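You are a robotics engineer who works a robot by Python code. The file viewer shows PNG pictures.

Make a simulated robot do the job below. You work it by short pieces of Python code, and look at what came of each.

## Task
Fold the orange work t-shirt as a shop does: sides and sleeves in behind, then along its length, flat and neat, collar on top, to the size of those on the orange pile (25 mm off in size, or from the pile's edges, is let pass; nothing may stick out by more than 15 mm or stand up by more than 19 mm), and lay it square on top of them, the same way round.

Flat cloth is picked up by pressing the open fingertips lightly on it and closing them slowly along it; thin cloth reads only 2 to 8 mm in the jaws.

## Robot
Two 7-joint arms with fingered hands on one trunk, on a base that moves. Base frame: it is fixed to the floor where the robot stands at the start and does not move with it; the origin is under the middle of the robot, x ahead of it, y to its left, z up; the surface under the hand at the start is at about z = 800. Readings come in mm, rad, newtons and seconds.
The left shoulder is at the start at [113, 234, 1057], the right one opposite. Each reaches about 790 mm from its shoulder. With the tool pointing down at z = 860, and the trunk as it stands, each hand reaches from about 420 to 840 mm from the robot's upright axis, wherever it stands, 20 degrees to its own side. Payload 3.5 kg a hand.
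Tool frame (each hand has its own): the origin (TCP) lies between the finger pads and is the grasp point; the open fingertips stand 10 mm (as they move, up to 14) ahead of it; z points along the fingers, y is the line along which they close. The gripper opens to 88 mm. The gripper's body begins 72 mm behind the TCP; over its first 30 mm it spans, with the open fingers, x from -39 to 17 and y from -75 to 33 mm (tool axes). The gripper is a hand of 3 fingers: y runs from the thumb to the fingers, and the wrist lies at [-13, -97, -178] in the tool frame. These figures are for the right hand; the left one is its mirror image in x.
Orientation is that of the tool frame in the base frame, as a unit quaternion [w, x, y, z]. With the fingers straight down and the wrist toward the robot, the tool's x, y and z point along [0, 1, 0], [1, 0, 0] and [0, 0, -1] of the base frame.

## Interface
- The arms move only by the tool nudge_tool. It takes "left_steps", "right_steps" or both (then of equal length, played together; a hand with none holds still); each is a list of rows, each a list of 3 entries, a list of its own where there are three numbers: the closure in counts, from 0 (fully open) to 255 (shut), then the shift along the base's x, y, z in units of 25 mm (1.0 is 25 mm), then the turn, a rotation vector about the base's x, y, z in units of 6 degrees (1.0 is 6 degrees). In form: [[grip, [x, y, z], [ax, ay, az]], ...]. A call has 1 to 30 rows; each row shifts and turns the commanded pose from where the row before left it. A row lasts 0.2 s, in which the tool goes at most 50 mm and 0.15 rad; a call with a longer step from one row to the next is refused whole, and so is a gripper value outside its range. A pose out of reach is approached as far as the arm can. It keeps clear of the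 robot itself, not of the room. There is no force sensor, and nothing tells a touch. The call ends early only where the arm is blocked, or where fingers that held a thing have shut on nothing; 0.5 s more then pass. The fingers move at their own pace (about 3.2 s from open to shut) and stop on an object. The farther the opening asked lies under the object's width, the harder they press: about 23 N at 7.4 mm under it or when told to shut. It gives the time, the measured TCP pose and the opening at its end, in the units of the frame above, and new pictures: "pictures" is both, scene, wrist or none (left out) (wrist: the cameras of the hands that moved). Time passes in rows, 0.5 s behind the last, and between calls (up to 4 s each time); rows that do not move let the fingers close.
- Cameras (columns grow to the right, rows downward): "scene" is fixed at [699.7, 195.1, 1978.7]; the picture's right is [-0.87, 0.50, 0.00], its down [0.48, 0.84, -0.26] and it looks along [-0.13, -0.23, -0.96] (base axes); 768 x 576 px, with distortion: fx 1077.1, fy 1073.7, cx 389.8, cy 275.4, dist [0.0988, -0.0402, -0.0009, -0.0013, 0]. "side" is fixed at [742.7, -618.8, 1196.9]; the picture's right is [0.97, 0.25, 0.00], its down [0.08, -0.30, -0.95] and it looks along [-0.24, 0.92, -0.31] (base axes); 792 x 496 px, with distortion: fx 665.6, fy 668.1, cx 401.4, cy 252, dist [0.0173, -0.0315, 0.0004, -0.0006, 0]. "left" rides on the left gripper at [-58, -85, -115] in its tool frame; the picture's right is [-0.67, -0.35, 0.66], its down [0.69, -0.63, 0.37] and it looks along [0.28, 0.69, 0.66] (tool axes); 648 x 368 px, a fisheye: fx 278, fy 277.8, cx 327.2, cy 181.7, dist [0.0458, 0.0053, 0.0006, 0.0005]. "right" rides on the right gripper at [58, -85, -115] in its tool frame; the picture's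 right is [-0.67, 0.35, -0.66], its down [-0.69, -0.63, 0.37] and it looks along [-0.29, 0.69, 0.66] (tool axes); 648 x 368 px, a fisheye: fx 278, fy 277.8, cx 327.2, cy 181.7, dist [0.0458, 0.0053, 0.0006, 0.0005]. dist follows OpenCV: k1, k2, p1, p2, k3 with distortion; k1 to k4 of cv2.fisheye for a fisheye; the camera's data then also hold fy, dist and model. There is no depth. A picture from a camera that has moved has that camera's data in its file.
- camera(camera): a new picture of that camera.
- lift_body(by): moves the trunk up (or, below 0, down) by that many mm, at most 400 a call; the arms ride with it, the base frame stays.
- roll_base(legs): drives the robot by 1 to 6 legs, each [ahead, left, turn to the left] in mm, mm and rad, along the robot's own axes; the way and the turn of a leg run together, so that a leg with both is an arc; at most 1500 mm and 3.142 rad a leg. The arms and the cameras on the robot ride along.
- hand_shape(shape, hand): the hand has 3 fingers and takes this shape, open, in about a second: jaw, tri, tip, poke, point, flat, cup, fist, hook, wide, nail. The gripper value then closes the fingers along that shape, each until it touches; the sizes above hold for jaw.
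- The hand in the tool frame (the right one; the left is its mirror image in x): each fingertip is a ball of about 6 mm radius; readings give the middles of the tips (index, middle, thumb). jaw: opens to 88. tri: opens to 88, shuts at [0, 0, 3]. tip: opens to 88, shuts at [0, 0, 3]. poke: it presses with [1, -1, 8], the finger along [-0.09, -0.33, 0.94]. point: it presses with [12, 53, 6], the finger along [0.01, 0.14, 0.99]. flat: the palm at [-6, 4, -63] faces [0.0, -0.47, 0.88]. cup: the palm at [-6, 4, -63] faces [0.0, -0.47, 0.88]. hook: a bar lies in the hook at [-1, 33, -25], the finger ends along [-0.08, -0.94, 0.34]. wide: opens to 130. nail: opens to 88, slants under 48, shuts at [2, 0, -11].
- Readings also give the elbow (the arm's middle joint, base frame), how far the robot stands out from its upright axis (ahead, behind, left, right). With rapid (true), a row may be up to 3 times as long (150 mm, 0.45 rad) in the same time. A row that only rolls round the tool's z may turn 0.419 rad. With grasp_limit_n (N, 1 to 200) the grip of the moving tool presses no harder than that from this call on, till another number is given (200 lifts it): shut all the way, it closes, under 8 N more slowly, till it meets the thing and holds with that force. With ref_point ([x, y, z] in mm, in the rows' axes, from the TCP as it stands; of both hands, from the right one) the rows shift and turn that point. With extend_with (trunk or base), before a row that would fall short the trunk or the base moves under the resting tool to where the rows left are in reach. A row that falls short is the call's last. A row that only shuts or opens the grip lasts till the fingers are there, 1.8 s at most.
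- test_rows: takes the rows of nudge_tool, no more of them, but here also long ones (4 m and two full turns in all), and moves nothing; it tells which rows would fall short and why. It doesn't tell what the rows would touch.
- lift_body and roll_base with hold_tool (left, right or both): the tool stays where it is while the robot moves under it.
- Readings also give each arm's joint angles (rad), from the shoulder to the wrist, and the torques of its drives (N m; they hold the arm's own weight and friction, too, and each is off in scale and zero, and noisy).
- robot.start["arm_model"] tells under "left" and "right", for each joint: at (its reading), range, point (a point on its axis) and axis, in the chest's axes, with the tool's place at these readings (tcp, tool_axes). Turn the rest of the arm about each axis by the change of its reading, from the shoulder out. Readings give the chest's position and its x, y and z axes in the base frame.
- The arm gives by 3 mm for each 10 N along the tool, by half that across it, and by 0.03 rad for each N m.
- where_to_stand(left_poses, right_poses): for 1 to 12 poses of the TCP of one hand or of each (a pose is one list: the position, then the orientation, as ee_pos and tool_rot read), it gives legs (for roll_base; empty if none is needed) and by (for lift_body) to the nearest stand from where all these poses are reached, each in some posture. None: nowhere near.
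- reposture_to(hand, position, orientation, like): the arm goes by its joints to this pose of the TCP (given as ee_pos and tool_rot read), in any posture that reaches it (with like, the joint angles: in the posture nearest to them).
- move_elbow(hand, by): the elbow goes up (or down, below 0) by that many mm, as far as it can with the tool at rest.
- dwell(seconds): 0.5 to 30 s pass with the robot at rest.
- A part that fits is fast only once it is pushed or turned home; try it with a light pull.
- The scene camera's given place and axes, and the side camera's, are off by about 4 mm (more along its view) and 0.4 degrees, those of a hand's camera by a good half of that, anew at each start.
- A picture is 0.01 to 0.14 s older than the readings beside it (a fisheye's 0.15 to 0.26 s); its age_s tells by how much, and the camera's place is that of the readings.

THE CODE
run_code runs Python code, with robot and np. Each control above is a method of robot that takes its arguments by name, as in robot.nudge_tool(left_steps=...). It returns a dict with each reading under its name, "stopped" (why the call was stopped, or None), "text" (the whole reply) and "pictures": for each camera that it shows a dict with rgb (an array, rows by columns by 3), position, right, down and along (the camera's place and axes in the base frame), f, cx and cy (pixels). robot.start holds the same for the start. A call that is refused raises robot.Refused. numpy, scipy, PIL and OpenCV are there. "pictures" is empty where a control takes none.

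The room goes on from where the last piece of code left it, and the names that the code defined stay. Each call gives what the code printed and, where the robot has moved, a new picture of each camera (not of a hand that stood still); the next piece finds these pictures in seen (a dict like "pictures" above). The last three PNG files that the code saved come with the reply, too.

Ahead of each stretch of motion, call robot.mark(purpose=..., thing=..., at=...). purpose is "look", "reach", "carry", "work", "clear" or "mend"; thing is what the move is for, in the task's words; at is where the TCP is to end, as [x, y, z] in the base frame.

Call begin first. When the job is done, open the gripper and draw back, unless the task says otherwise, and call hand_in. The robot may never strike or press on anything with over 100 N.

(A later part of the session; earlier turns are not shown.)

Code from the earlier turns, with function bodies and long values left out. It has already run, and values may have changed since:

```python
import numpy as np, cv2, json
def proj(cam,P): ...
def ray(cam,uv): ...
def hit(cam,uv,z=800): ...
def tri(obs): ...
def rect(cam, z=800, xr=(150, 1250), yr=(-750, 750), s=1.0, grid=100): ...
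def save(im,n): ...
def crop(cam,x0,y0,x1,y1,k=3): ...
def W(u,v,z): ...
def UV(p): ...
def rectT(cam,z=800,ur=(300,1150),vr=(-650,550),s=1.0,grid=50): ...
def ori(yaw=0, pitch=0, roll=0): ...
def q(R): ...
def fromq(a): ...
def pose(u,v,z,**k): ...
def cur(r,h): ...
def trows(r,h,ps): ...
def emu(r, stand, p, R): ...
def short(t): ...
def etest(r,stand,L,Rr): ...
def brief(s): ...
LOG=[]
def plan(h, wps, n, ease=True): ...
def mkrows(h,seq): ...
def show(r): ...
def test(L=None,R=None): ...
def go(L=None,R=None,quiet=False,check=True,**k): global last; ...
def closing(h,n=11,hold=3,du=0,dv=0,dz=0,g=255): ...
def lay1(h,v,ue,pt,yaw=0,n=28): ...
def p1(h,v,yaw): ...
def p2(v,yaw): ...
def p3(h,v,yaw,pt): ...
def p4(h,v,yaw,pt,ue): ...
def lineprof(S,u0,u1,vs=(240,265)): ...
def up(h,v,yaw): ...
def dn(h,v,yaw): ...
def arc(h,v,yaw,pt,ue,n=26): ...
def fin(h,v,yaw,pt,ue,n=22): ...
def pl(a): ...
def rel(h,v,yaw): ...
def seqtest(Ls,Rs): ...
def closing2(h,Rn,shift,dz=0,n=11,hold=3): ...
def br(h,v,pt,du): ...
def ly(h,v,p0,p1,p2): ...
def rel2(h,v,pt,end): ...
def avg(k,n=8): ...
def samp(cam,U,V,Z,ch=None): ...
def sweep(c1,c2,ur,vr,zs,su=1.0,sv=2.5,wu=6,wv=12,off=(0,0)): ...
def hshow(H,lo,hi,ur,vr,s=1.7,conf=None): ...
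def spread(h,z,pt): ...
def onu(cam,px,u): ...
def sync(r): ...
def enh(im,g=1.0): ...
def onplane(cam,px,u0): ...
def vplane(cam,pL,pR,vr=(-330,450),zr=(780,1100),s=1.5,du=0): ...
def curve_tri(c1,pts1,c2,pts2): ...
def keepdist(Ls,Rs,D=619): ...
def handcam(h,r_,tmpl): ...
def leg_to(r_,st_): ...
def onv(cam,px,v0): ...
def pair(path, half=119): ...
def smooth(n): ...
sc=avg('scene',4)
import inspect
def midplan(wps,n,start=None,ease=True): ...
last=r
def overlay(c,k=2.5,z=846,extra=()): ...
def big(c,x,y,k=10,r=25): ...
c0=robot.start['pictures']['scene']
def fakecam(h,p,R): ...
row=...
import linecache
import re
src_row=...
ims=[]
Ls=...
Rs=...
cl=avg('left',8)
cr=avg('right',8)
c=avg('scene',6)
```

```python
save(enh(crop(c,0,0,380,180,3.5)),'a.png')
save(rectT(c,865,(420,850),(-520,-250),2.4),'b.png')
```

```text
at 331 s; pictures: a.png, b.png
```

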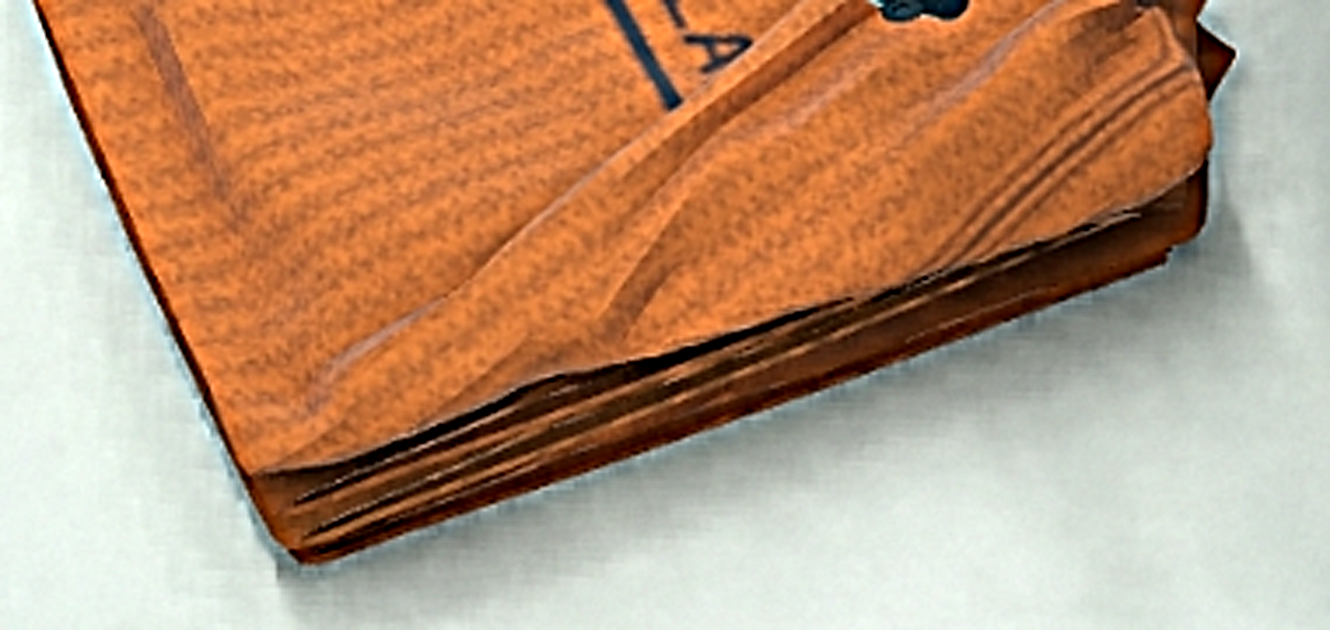

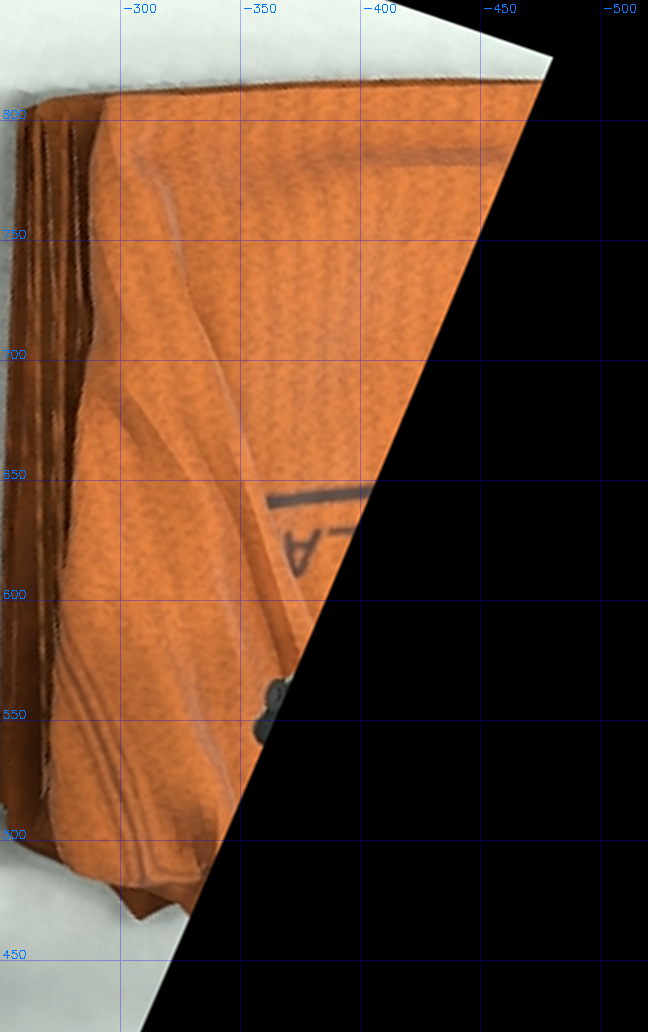

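```python
# find relative offset from table-plane / print features
ur,vr=(440,840),(-610,-250)
zs=np.arange(840,915,1.5)
best=None
for du in (-8,-7,-6,-5,-4,-3,-2,0):
    S=sweep(cl,cr,(560,780),(-540,-380),np.arange(855,895,2.),su=1.2,sv=1.2,wu=8,wv=8,off=(du,0))
    print(du,S.max(0).mean().round(3),np.median(np.arange(855,895,2.)[S.argmax(0)]))
```

```text
-8 0.754 869.0
-7 0.783 867.0
-6 0.746 867.0
-5 0.665 867.0
-4 0.576 867.0
-3 0.507 867.0
-2 0.46 869.0
0 0.417 875.0
at 331 s; pictures: none, as the robot has not moved
```

```python
def hmap(c1,c2,off,ur=(440,840),vr=(-610,-250),zs=np.arange(840,915,1.5),w=5):
    S=sweep(c1,c2,ur,vr,zs,su=1.2,sv=1.2,wu=w*1.3,wv=w,off=off)
    k=S.argmax(0); k1=np.clip(k,1,len(zs)-2); I,J=np.indices(k.shape)
    a,b,d=S[k1-1,I,J],S[k1,I,J],S[k1+1,I,J]; fr=np.clip(0.5*(a-d)/(a-2*b+d-1e-9),-1,1)
    return zs[k1]+fr*(zs[1]-zs[0]),S.max(0)
H,Cf=hmap(cl,cr,(-7,0))
def hshow2(H,lo,hi,ur,vr,s=2.4,conf=None):
    im=cv2.applyColorMap((np.clip((H-lo)/(hi-lo),0,1)*255).astype(np.uint8),cv2.COLORMAP_TURBO)[...,::-1].copy()
    if conf is not None: im[conf]=im[conf]//4
    im=cv2.resize(im,None,fx=s,fy=s,interpolation=cv2.INTER_NEAREST)
    for u in range(int(np.ceil(ur[0]/20))*20,ur[1],20):
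        for v in range(int(np.ceil(vr[0]/20))*20,vr[1],20):
            i,j=min(ur[1]-u,H.shape[0]-1),min(vr[1]-v,H.shape[1]-1)
            if conf is None or not conf[i,j]: cv2.putText(im,'%d'%round(H[i,j]-lo),(int(j*s)-6,int(i*s)+4),0,0.42,(255,255,255),1)
    for u in range(int(np.ceil(ur[0]/50))*50,ur[1],50): cv2.putText(im,str(u),(2,int((ur[1]-u)*s)+4),0,0.45,(255,255,0),1)
    for v in range(int(np.ceil(vr[0]/50))*50,vr[1],50): cv2.putText(im,str(v),(int((vr[1]-v)*s)-14,12),0,0.45,(255,255,0),1)
    return im
save(hshow2(H,850,900,(440,840),(-610,-250),conf=Cf<0.45),'a.png')
for du in (-12,-10,-8,-6,-4):
    S=sweep(cl,c,(660,790),(-440,-360),np.arange(855,895,1.),su=1.2,sv=1.2,wu=8,wv=8,off=(du,0))
    S2=sweep(cr,c,(660,790),(-440,-360),np.arange(855,895,1.),su=1.2,sv=1.2,wu=8,wv=8,off=(du+7,0))
    print(du,S.max(0).mean().round(3),np.median(np.arange(855,895,1.)[S.argmax(0)]),S2.max(0).mean().round(3),np.median(np.arange(855,895,1.)[S2.argmax(0)]))
print(np.median(H[50:180,110:190]))
```

```text
-12 0.363 862.0 0.361 866.0
-10 0.358 862.0 0.356 865.0
-8 0.35 862.0 0.378 867.0
-6 0.345 863.0 0.403 872.0
-4 0.356 865.0 0.414 869.0
869.2053403481841
at 331 s; pictures: a.png
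```

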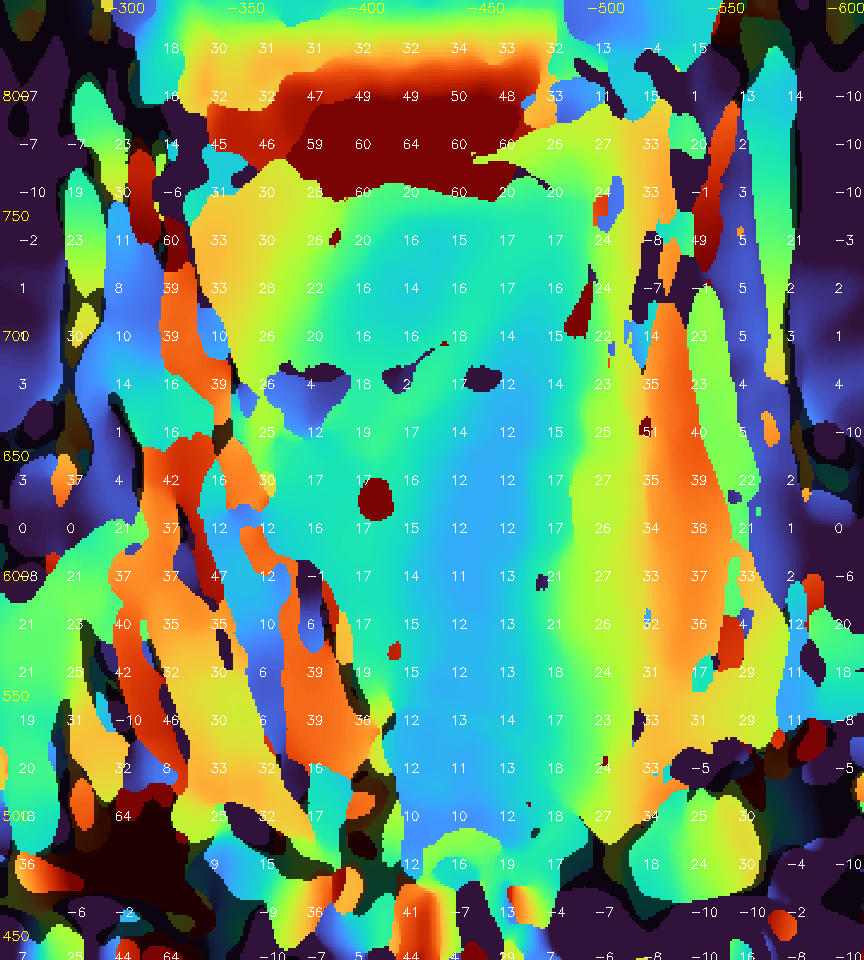

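```python
save(enh(crop(cl,430,130,590,290,7)),'a.png')
save(np.hstack([enh(rectT(x,885,(440,640),(-440,-250),3.7,grid=20)) for x in (cl,cr)]),'b.png')
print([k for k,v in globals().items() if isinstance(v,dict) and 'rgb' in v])
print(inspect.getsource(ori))
print(UV(np.array(cl['position'])),UV(np.array(cr['position'])))
```

```text
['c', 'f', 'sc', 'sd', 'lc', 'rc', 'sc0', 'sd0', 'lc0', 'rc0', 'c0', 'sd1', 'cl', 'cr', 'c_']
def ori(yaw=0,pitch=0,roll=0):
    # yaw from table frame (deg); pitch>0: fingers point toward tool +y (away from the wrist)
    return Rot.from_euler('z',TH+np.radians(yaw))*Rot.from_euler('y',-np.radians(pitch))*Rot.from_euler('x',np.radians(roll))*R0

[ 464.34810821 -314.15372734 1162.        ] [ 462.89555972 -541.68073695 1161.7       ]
at 331 s; pictures: a.png, b.png
```

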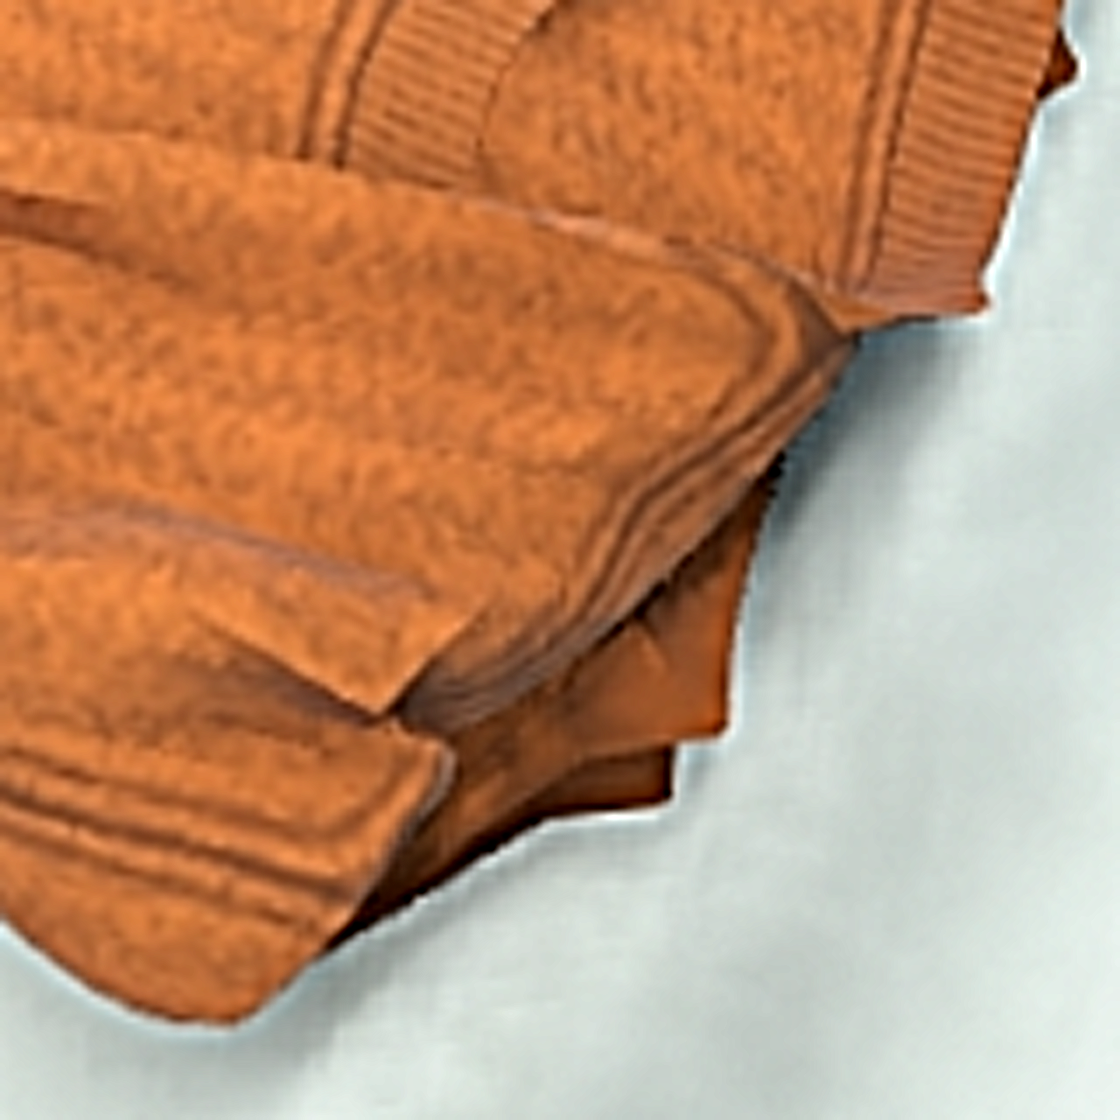

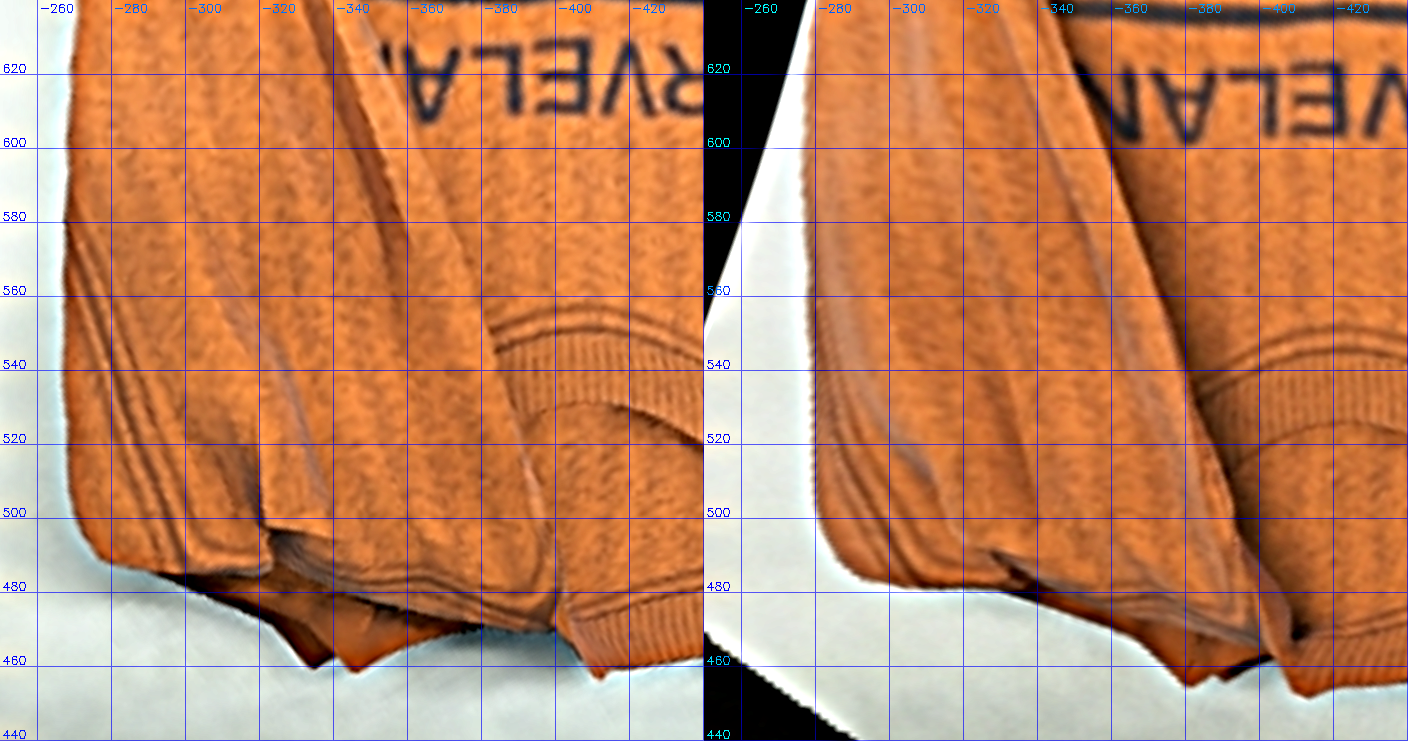

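```python
save(enh(rectT(c0,802,(330,1110),(-330,500),1.4)),'a.png')
save(enh(rectT(sc,802,(330,1110),(-330,500),1.4)),'b.png')
```

```text
at 331 s; pictures: a.png, b.png
```

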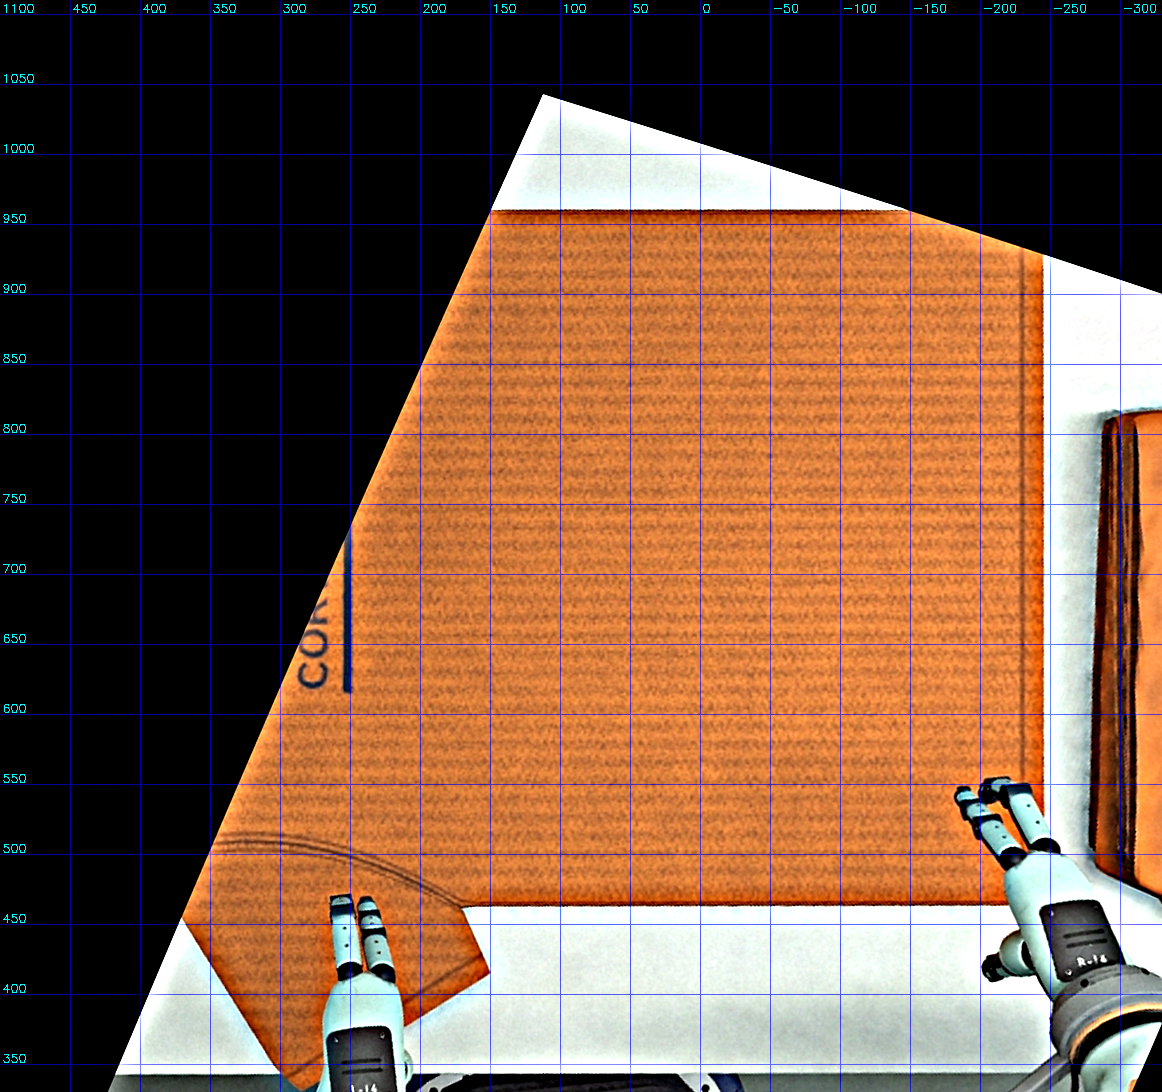

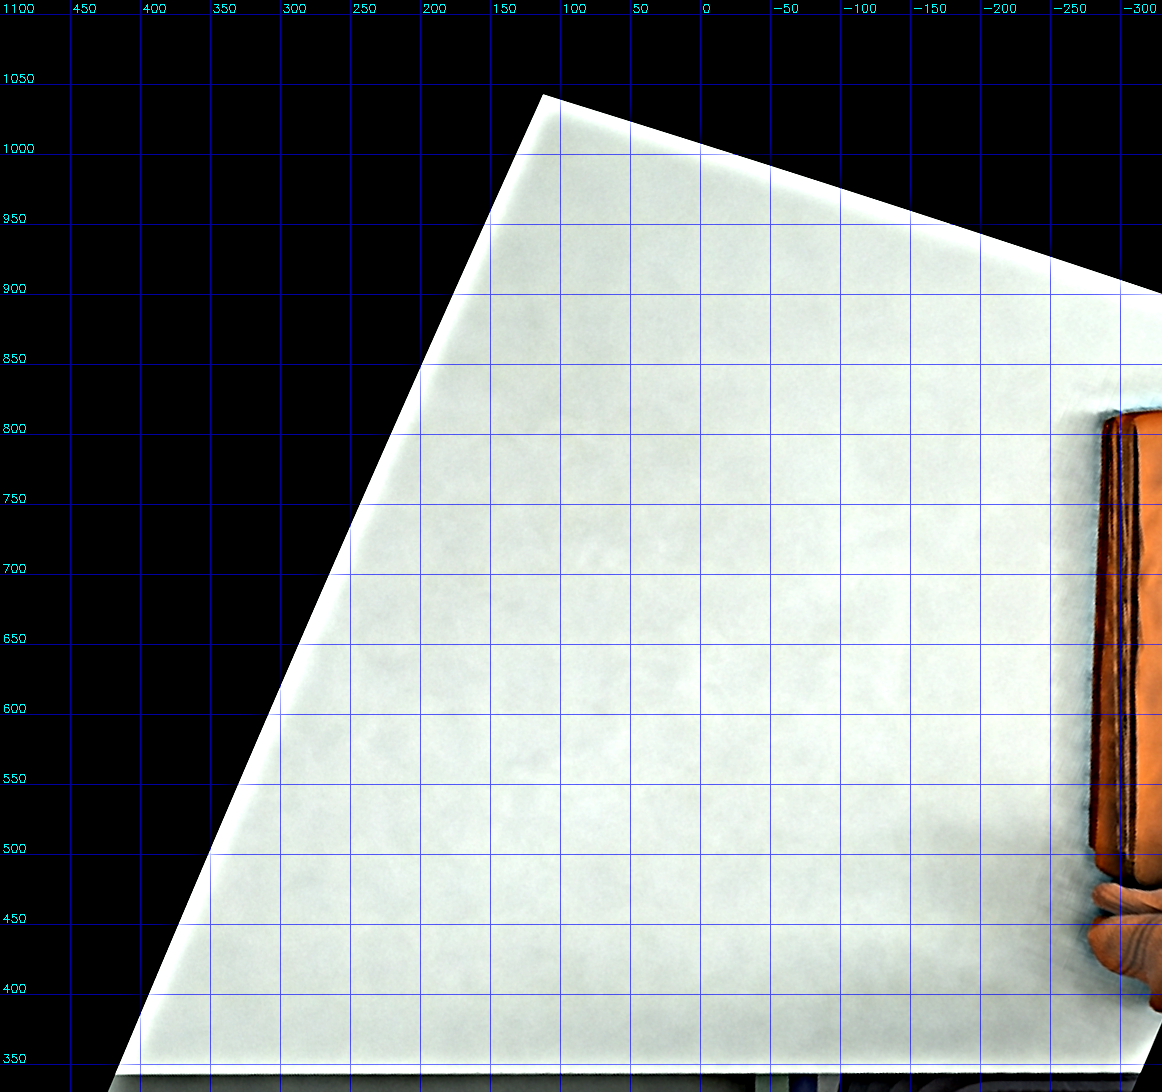

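```python
allc={k:v for k,v in globals().items() if isinstance(v,dict) and 'rgb' in v}
for k,v in list(globals().items()):
    if isinstance(v,dict) and k not in allc and k!='allc':
        for k2,v2 in v.items():
            if isinstance(v2,dict) and 'rgb' in v2: allc[k+'.'+str(k2)]=v2
for k,v in allc.items(): print(k,v['rgb'].shape,UV(np.array(v['position'])).round(0))
print(sum(1 for r_ in LOG if r_.get('pictures')))
```

```text
c (576, 768, 3) [ 673.  273. 1979.]
f (368, 648, 3) [ 464. -558. 1158.]
sc (576, 768, 3) [ 673.  273. 1979.]
sd (496, 792, 3) [ 808. -531. 1197.]
lc (368, 648, 3) [ 384.  128. 1354.]
rc (368, 648, 3) [ 322.   26. 1354.]
sc0 (576, 768, 3) [ 673.  273. 1979.]
sd0 (496, 792, 3) [ 808. -531. 1197.]
lc0 (368, 648, 3) [635. 327. 924.]
rc0 (368, 648, 3) [ 610. -173.  937.]
c0 (576, 768, 3) [ 673.  273. 1979.]
sd1 (496, 792, 3) [ 808. -531. 1197.]
cl (368, 648, 3) [ 464. -314. 1162.]
cr (368, 648, 3) [ 463. -542. 1162.]
c_ (368, 648, 3) [ 710. -491.  992.]
seen.scene (576, 768, 3) [ 673.  273. 1979.]
seen.right (368, 648, 3) [ 463. -542. 1162.]
seen.left (368, 648, 3) [ 464. -314. 1162.]
seen.side (496, 792, 3) [ 808. -531. 1197.]
st.scene (576, 768, 3) [ 673.  273. 1979.]
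st.right (368, 648, 3) [ 426.  -62. 1146.]
st.left (368, 648, 3) [ 372.  177. 1134.]
st.side (496, 792, 3) [ 808. -531. 1197.]
S3.scene (576, 768, 3) [ 673.  273. 1979.]
S3.right (368, 648, 3) [ 436. -218.  947.]
S3.left (368, 648, 3) [449. 336. 946.]
S3.side (496, 792, 3) [ 808. -531. 1197.]
S4.scene (576, 768, 3) [ 673.  273. 1979.]
S4.right (368, 648, 3) [ 310. -235.  860.]
S4.left (368, 648, 3) [323. 337. 864.]
S4.side (496, 792, 3) [ 808. -531. 1197.]
S5.scene (576, 768, 3) [ 673.  273. 1979.]
S5.right (368, 648, 3) [ 580. -209. 1150.]
S5.left (368, 648, 3) [ 592.  336. 1149.]
S5.side (496, 792, 3) [ 808. -531. 1197.]
S6.scene (576, 768, 3) [ 673.  273. 1979.]
S6.right (368, 648, 3) [ 491. -222. 1059.]
S6.left (368, 648, 3) [ 504.  337. 1059.]
S6.side (496, 792, 3) [ 808. -531. 1197.]
S7.scene (576, 768, 3) [ 673.  273. 1979.]
S7.right (368, 648, 3) [ 388. -242. 1056.]
S7.left (368, 648, 3) [ 401.  337. 1057.]
S7.side (496, 792, 3) [ 808. -531. 1197.]
S8.scene (576, 768, 3) [ 673.  273. 1979.]
S8.right (368, 648, 3) [ 230. -243.  876.]
S8.left (368, 648, 3) [242. 336. 874.]
S8.side (496, 792, 3) [ 808. -531. 1197.]
S9.scene (576, 768, 3) [ 673.  273. 1979.]
S9.right (368, 648, 3) [ 326. -224.  992.]
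S9.left (368, 648, 3) [342. 337. 991.]
S9.side (496, 792, 3) [ 808. -531. 1197.]
S10.scene (576, 768, 3) [ 673.  273. 1979.]
S10.right (368, 648, 3) [ 521. -162.  924.]
S10.left (368, 648, 3) [529. 335. 923.]
S10.side (496, 792, 3) [ 808. -531. 1197.]
S11.left (368, 648, 3) [513. 335. 975.]
S11.right (368, 648, 3) [ 505. -162.  974.]
S11.side (496, 792, 3) [ 808. -531. 1197.]
S12.left (368, 648, 3) [ 432.  337. 1092.]
S12.right (368, 648, 3) [ 438. -163. 1098.]
S12.side (496, 792, 3) [ 808. -531. 1197.]
S13.scene (576, 768, 3) [ 673.  273. 1979.]
S13.right (368, 648, 3) [ 353. -164. 1205.]
S13.left (368, 648, 3) [ 332.  338. 1198.]
S13.side (496, 792, 3) [ 808. -531. 1197.]
S14.side (496, 792, 3) [ 808. -531. 1197.]
S14.scene (576, 768, 3) [ 673.  273. 1979.]
S15.side (496, 792, 3) [ 808. -531. 1197.]
S15.scene (576, 768, 3) [ 673.  273. 1979.]
S16.side (496, 792, 3) [ 808. -531. 1197.]
S16.scene (576, 768, 3) [ 673.  273. 1979.]
S17.scene (576, 768, 3) [ 673.  273. 1979.]
S17.right (368, 648, 3) [ 432. -159. 1041.]
S17.left (368, 648, 3) [ 494.  341. 1040.]
S17.side (496, 792, 3) [ 808. -531. 1197.]
A17.scene (576, 768, 3) [ 673.  273. 1979.]
A17.side (496, 792, 3) [ 808. -531. 1197.]
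A17.left (368, 648, 3) [ 494.  341. 1040.]
A17.right (368, 648, 3) [ 432. -159. 1041.]
S18.side (496, 792, 3) [ 808. -531. 1197.]
S18.scene (576, 768, 3) [ 673.  273. 1979.]
A19.scene (576, 768, 3) [ 673.  273. 1979.]
A19.side (496, 792, 3) [ 808. -531. 1197.]
S20.left (368, 648, 3) [552. 331. 925.]
S20.right (368, 648, 3) [ 557. -152.  926.]
S21.scene (576, 768, 3) [ 673.  273. 1979.]
S21.right (368, 648, 3) [ 547. -154.  996.]
S21.left (368, 648, 3) [540. 335. 995.]
S21.side (496, 792, 3) [ 808. -531. 1197.]
S22.side (496, 792, 3) [ 808. -531. 1197.]
S23.scene (576, 768, 3) [ 673.  273. 1979.]
S23.side (496, 792, 3) [ 808. -531. 1197.]
S23.right (368, 648, 3) [ 462. -158. 1152.]
S23.left (368, 648, 3) [ 445.  339. 1149.]
S24.scene (576, 768, 3) [ 673.  273. 1979.]
S24.side (496, 792, 3) [ 808. -531. 1197.]
S25.scene (576, 768, 3) [ 673.  273. 1979.]
S25.side (496, 792, 3) [ 808. -531. 1197.]
S25.left (368, 648, 3) [ 449.  334. 1011.]
S25.right (368, 648, 3) [ 468. -153. 1021.]
P1.scene (576, 768, 3) [ 673.  273. 1979.]
P1.right (368, 648, 3) [ 541. -130.  926.]
P1.left (368, 648, 3) [516. 325. 925.]
S26.scene (576, 768, 3) [ 673.  273. 1979.]
S26.side (496, 792, 3) [ 808. -531. 1197.]
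S26.left (368, 648, 3) [540. 323. 995.]
S27.scene (576, 768, 3) [ 673.  273. 1979.]
S27.side (496, 792, 3) [ 808. -531. 1197.]
S27.right (368, 648, 3) [ 580. -142. 1114.]
cs.scene (576, 768, 3) [ 673.  273. 1979.]
cs.side (496, 792, 3) [ 808. -531. 1197.]
cs.left (368, 648, 3) [ 461. -365. 1245.]
cs.right (368, 648, 3) [ 463. -486. 1245.]
7
at 331 s; pictures: none, as the robot has not moved
```

```python
kk=['rc','lc','st.right','S13.right']
A=np.hstack([rectT(allc[k],849,(420,850),(-640,-250),1.0) for k in kk])
B=np.hstack([rectT(allc[k],849,(420,850),(-640,-250),1.0) for k in ['cs.left','cs.right','S23.right','cr']])
save(np.vstack([A,B]),'a.png')
```

```text
at 331 s; pictures: a.png
```

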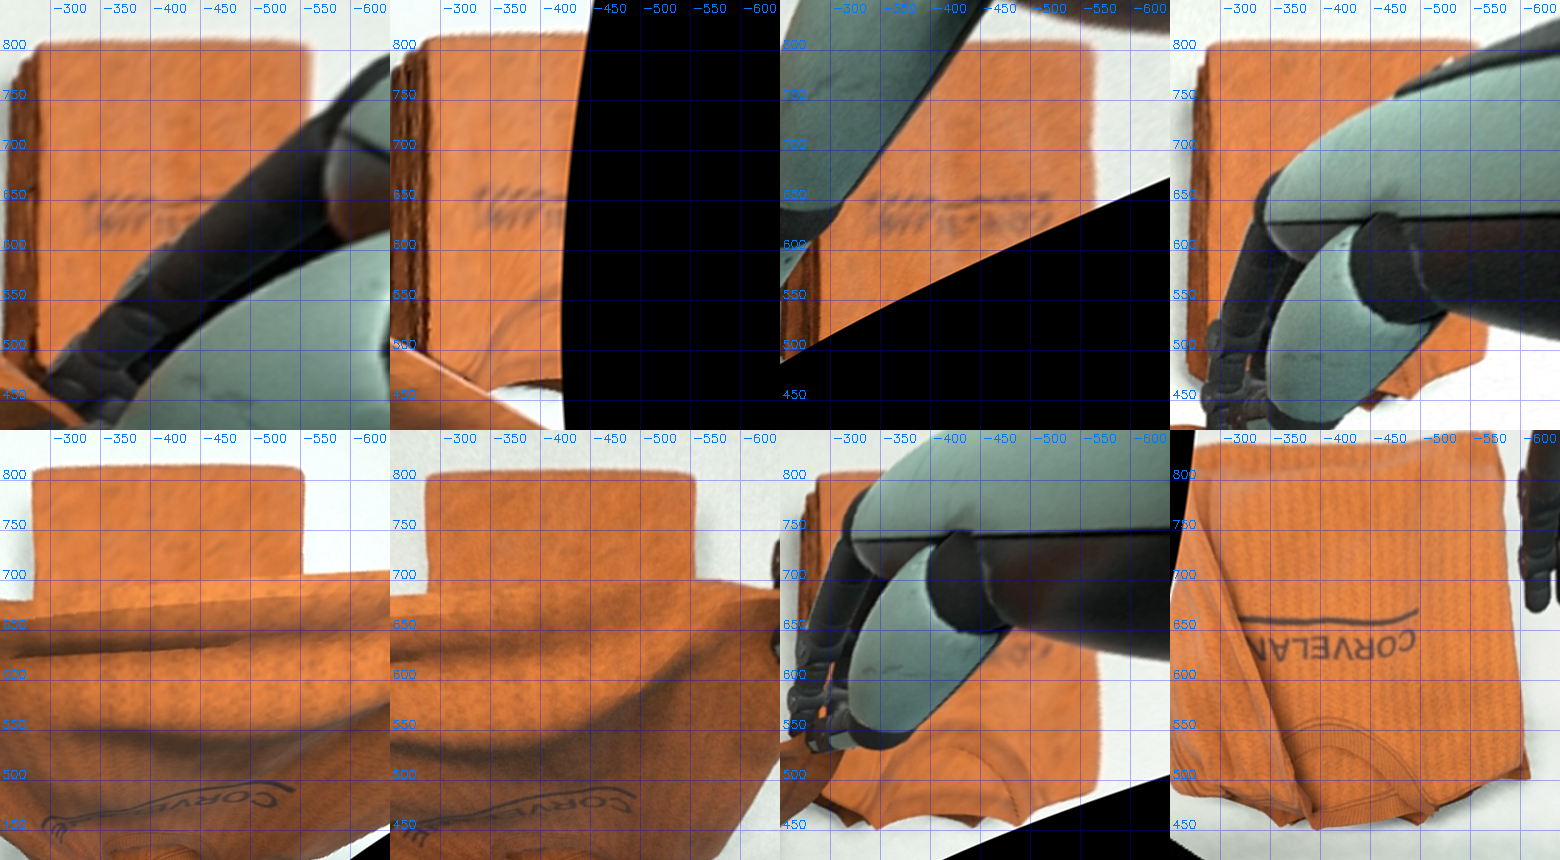

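```python
print(robot.start['chest position'], robot.start['robot x, y, heading'] if 'robot x, y, heading' in robot.start else None)
print(last['text'])
print(sorted(set((round(r_['chest position'][2]),round(float(np.hypot(*(np.array(r_['chest position'][:2])-np.array(r_['robot x, y, heading'][:2])))))) for r_ in LOG)))
```

```text
[53.8, 0.1, 1051.1] [-2.8, -1.4, 0.001]
clock: 331.3
left_ee_pos: [505.4, -332.8, 1034.3]
left_tool_rot: [-0.071, 0.819, 0.568, -0.049]
left_width: 35.0
left_shape: jaw
left_fingertips: [[-5.4, 24.4, 3.8], [9.1, 24.1, 2.8], [0.4, -24.9, 3.2]]
left_joint angles: [1.81, 1.337, -1.194, 2.178, 2.018, -1.642, 1.548]
left_joint torques: [14.3, 0.78, 3.29, -1.55, -0.18, -0.03, 0.01]
left_elbow: [365.0, -23.0, 1205.0]
right_ee_pos: [470.0, -640.6, 1033.9]
right_tool_rot: [-0.055, 0.658, 0.748, -0.065]
right_width: 37.0
right_shape: jaw
right_fingertips: [[4.6, 24.4, 2.9], [-8.9, 23.6, 3.8], [-0.3, -25.5, 2.4]]
right_joint angles: [2.101, 1.332, -1.545, 2.176, -1.977, 1.436, -2.461]
right_joint torques: [10.75, 1.62, 5.02, -3.4, -0.31, -0.22, 0.01]
right_elbow: [255.0, -906.0, 1250.0]
left joints allow a turn about the tool's z of: [1.571, -1.745]
right joints allow a turn about the tool's z of: [6.109, -0.349]
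trunk travel left (down, up): [-184.0, 270.0]
robot x, y, heading: [33.0, -438.7, -0.116]
stands out: [510.0, 260.0, 520.0, 510.0]
chest position: [66.3, -443.7, 1104.6]
chest axes: [[0.9743, -0.1123, -0.1955], [0.1145, 0.9934, -0.0001], [0.1942, -0.0223, 0.9807]]
[(1050, 55), (1051, 55), (1051, 56), (1051, 57), (1051, 58), (1052, 55), (1052, 56), (1052, 57), (1105, 30), (1105, 34), (1105, 35), (1138, 19), (1138, 21), (1138, 22), (1138, 23), (1139, 20), (1139, 21), (1139, 22), (1139, 23), (1140, 18), (1140, 19), (1140, 20), (1140, 21), (1140, 22), (1140, 23), (1141, 18), (1141, 20), (1141, 22), (1141, 23), (1253, 11), (1295, 14), (1295, 18), (1295, 22), (1316, 24), (1316, 25), (1369, 25), (1369, 28), (1370, 24)]
at 331 s; pictures: none, as the robot has not moved
```

```python
print('grip',brief(etest(last,(-70,-432,0),[(462,-297,895,0,25),(498,-297,878,0,25),(520,-275,1050,0,35),(500,-265,1230,0,50)],[(482,-577,897,5,25),(516,-577,882,5,25),(535,-590,1050,0,35),(500,-597,1240,0,50)])))
for pit in (35,50,60):
  for uu in (960,1000):
    print('lay',pit,uu,brief(etest(last,(105,60,0),[(700,260,950,0,pit),(uu,260,825,0,pit)],[(700,-85,950,0,pit),(uu+20,-85,825,0,pit)])))
print('hang',brief(etest(last,(-70,60,0),[(400,260,1150,0,50),(400,260,1000,0,50),(650,260,900,0,50)],[(400,-85,1150,0,50),(400,-85,1000,0,50),(650,-85,900,0,50)])))
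for rl in (0,20,35):
  for uu in (860,900,950,985):
    print('far pinch yaw90',rl,uu,brief(etest(last,(105,60,0),[(700,260,950,-45,0),(uu,195,812,-90,0,-rl)],[(700,-85,950,45,0),(uu,-75,812,90,0,rl)])))
print(UV(ori(-90,0,-20).apply([0,0,1])),UV(ori(90,0,20).apply([0,0,1])))
```

```text
grip R rows 1, 2, 3, 4 [row 1: joint 5 at its end (1 is at the should] 50.0
lay 35 960 L rows 2 [row 2: the arm is stretched] 24.0 ; R rows 1, 2 [row 1: joint 5 at its end (1 is at the should] 53.0
lay 35 1000 L rows 2 [row 2: the arm is stretched] 62.0 ; R rows 1, 2 [row 1: joint 5 at its end (1 is at the should] 53.0
lay 50 960 L rows 2 [row 2: the arm is stretched] 26.0 ; R rows 1, 2 [row 1: joint 5 at its end (1 is at the should] 79.0
lay 50 1000 L rows 2 [row 2: the arm is stretched] 63.0 ; R rows 1, 2 [row 1: joint 5 at its end (1 is at the should] 79.0
lay 60 960 L rows 2 [row 2: joint 7 at its end (1 is at the should] 38.0 ; R rows 1, 2 [row 1: joint 5 at its end (1 is at the should] 90.0
lay 60 1000 L rows 2 [row 2: joint 7 at its end (1 is at the should] 74.0 ; R rows 1, 2 [row 1: joint 5 at its end (1 is at the should] 90.0
hang L rows 1, 2, 3 [row 1: joint 4 at its end (1 is at the should] 51.0 ; R rows 1, 2, 3 [row 1: joint 4, 5 at its end (1 is at the sho] 40.0
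far pinch yaw90 0 860 L rows 2 [row 2: the arm is stretched] 83.0 ; R rows 1, 2 [row 1: joint 7 at its end (1 is at the should] 33.0
far pinch yaw90 0 900 L rows 2 [row 2: the arm is stretched] 117.0 ; R rows 1, 2 [row 1: joint 7 at its end (1 is at the should] 33.0
far pinch yaw90 0 950 L rows 2 [row 2: the arm is stretched] 160.0 ; R rows 1, 2 [row 1: joint 7 at its end (1 is at the should] 33.0
far pinch yaw90 0 985 L rows 2 [row 2: the arm is stretched] 190.0 ; R rows 1, 2 [row 1: joint 7 at its end (1 is at the should] 33.0
far pinch yaw90 20 860 L rows 2 [row 2: the arm is stretched] 111.0 ; R rows 1, 2 [row 1: joint 7 at its end (1 is at the should] 33.0
far pinch yaw90 20 900 L rows 2 [row 2: the arm is stretched] 142.0 ; R rows 1, 2 [row 1: joint 7 at its end (1 is at the should] 33.0
far pinch yaw90 20 950 L rows 2 [row 2: the arm is stretched] 181.0 ; R rows 1, 2 [row 1: joint 7 at its end (1 is at the should] 33.0
far pinch yaw90 20 985 L rows 2 [row 2: the arm is stretched] 210.0 ; R rows 1, 2 [row 1: joint 7 at its end (1 is at the should] 33.0
far pinch yaw90 35 860 L rows 2 [row 2: the arm is stretched] 126.0 ; R rows 1, 2 [row 1: joint 7 at its end (1 is at the should] 33.0
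far pinch yaw90 35 900 L rows 2 [row 2: the arm is stretched] 154.0 ; R rows 1, 2 [row 1: joint 7 at its end (1 is at the should] 33.0
far pinch yaw90 35 950 L rows 2 [row 2: the arm is stretched] 194.0 ; R rows 1, 2 [row 1: joint 7 at its end (1 is at the should] 33.0
far pinch yaw90 35 985 L rows 2 [row 2: the arm is stretched] 221.0 ; R rows 1, 2 [row 1: joint 7 at its end (1 is at the should] 33.0
[-3.42020143e-01 -5.20083158e-17 -9.39692621e-01] [-3.42020143e-01  5.82557150e-17 -9.39692621e-01]
at 331 s; pictures: scene, side
```

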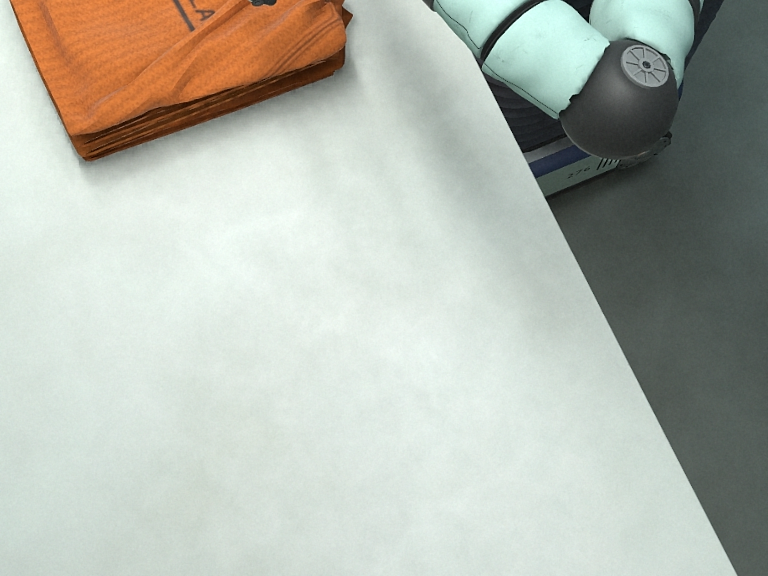

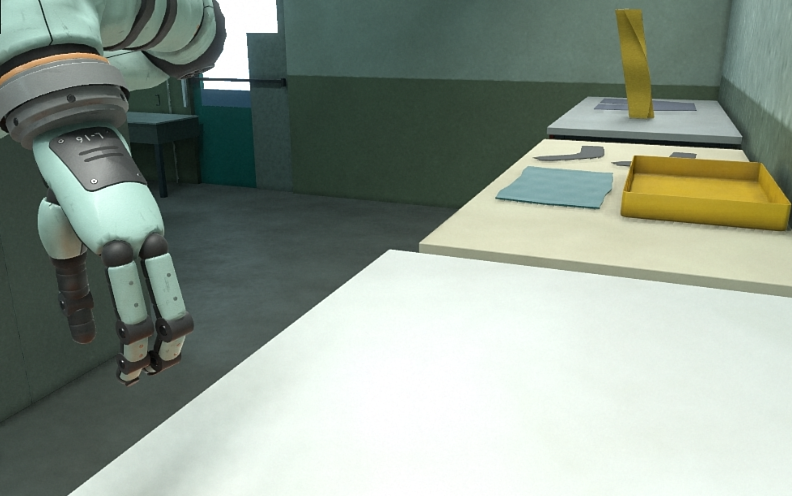

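```python
am=robot.start['arm_model']
for h in ('left','right'):
    print(h,{k:(v if k!='joints' else None) for k,v in am[h].items()} if isinstance(am[h],dict) else None)
    print(am[h])
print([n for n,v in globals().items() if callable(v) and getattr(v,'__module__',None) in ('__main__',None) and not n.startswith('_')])
for i in range(0,len(LOG),4):
    r_=LOG[i]; p,R=cur(r_,'right'); z=UV(R.apply([0,0,1]))
    print(i,r_['right_joint angles'],r_['left_joint angles'],UV(p).round(0),z.round(2),round(r_['chest position'][2]),UV(np.array([*r_['robot x, y, heading'][:2],0]))[:2].round(0))
```

```text
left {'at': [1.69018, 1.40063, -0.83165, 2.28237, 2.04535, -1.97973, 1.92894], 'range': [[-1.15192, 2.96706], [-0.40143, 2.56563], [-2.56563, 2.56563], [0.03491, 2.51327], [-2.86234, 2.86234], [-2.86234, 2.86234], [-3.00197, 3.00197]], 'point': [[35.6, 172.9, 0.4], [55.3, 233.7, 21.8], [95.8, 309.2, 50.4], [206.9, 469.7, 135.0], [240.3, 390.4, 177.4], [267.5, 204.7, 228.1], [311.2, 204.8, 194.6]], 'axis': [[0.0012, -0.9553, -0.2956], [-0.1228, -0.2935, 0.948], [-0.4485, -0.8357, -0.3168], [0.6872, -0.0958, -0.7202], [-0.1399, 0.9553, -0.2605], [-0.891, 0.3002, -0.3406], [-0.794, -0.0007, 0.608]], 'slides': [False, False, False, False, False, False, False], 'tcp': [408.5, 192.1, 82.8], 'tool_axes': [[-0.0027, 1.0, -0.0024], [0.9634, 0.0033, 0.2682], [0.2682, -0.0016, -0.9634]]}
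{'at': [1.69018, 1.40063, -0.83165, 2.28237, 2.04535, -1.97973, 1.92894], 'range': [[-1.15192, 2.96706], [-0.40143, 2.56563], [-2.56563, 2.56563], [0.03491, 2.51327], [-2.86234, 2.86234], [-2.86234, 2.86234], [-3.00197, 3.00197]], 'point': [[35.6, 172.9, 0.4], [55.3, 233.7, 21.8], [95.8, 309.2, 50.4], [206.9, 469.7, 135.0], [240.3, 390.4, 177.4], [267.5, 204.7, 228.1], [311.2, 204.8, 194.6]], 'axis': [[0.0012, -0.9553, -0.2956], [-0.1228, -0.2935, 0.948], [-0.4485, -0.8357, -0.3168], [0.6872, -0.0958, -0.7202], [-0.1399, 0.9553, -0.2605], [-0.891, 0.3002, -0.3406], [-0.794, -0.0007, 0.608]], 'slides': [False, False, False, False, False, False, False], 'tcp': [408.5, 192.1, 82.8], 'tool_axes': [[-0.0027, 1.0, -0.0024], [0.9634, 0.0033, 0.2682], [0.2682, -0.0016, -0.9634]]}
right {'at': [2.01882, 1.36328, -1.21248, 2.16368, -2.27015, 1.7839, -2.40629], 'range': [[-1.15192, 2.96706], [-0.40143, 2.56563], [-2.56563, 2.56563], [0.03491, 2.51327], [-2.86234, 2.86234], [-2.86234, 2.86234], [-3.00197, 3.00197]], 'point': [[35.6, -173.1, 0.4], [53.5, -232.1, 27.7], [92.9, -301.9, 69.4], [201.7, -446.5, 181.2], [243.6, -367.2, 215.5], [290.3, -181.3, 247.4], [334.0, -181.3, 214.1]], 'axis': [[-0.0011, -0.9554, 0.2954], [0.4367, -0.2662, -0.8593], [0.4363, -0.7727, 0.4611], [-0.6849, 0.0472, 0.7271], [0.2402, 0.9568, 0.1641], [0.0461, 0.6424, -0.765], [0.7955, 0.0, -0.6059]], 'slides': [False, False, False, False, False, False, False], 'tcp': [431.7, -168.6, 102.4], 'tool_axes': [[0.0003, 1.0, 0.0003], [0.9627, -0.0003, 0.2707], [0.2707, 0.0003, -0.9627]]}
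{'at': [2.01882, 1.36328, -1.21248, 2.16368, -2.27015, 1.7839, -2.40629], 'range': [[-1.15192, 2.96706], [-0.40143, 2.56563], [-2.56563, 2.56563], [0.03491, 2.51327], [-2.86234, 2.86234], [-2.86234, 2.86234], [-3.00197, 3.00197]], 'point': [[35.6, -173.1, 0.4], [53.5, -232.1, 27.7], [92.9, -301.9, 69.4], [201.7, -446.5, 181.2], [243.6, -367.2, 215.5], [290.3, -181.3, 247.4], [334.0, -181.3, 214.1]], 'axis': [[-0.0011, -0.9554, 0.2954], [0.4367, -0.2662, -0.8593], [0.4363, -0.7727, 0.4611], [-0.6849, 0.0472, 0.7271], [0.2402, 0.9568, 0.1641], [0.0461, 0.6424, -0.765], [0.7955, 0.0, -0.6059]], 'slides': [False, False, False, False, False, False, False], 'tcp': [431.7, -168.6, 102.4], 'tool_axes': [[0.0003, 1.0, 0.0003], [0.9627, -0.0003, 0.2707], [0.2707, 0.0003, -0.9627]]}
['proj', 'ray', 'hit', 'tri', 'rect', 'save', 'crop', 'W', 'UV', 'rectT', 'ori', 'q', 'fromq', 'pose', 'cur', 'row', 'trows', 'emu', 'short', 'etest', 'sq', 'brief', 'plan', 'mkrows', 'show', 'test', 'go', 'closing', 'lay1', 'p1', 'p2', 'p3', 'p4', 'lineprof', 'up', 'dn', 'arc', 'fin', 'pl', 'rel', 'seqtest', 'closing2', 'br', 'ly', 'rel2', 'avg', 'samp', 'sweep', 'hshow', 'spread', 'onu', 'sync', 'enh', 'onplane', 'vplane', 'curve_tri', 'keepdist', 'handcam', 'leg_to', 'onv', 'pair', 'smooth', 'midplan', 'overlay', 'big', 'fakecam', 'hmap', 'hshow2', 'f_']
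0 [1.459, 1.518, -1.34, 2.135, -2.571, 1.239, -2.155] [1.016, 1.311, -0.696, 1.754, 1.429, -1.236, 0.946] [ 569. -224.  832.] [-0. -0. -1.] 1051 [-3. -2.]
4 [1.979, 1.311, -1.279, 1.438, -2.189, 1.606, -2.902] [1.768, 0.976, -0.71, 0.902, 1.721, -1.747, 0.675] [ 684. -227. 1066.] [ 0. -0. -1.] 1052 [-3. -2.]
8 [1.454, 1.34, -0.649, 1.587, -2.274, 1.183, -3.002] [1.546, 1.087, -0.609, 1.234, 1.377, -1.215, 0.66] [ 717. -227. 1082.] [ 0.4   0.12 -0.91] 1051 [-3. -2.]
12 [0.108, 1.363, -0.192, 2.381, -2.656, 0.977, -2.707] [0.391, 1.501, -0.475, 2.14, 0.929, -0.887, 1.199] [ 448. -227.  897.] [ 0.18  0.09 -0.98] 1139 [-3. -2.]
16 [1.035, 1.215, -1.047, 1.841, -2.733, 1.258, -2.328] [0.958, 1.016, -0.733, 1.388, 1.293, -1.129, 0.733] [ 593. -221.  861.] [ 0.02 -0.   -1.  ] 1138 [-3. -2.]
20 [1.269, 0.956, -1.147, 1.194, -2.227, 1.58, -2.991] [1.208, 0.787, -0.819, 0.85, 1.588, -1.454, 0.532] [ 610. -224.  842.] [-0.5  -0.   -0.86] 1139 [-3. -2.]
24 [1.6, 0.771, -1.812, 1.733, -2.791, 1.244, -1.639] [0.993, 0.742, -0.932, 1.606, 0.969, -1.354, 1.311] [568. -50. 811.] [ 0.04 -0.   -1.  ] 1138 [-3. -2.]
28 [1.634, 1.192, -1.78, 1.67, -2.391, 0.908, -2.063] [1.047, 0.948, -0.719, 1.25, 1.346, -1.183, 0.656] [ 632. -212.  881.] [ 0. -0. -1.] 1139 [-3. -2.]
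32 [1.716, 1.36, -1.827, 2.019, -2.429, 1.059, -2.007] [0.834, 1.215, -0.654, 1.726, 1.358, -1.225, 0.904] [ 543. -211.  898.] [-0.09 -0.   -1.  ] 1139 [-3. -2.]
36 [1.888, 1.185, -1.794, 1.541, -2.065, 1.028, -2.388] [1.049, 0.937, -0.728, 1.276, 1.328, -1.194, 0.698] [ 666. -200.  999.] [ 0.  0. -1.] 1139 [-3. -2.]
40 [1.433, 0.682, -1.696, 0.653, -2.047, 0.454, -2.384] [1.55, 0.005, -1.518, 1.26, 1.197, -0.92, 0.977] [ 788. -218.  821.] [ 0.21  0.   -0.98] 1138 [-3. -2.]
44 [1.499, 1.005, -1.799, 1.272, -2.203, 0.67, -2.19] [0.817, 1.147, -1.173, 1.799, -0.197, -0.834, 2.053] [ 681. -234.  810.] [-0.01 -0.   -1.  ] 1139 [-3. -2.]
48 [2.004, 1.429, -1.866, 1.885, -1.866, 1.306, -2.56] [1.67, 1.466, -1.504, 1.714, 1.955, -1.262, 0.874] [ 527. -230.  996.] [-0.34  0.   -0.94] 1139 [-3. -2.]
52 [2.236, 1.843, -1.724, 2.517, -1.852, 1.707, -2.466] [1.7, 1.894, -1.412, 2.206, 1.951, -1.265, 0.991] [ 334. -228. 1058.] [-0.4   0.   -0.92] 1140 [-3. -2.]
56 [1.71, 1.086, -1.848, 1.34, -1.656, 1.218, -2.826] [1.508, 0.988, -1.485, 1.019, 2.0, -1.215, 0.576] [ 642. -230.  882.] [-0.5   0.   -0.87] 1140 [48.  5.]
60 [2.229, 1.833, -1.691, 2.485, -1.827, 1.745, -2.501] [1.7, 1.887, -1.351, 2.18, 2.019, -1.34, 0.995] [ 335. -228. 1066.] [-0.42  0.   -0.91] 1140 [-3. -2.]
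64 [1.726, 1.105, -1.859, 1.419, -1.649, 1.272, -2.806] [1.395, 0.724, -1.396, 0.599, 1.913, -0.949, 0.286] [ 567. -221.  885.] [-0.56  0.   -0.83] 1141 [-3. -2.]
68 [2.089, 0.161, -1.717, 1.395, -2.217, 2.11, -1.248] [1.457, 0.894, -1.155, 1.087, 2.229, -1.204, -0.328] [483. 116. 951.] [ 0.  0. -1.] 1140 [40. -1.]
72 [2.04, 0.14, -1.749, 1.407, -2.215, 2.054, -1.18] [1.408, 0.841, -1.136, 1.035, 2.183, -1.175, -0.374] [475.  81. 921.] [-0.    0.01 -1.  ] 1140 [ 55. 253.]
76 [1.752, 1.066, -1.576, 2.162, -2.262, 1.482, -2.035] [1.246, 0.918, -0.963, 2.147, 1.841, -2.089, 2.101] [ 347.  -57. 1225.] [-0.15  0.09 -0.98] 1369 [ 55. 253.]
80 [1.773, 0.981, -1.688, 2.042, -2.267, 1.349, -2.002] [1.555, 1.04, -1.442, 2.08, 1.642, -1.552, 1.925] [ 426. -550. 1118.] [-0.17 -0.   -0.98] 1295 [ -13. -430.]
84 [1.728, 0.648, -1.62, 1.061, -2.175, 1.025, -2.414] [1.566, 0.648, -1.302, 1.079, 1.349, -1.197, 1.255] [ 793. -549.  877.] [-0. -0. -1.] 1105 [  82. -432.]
at 331 s; pictures: none, as the robot has not moved
```

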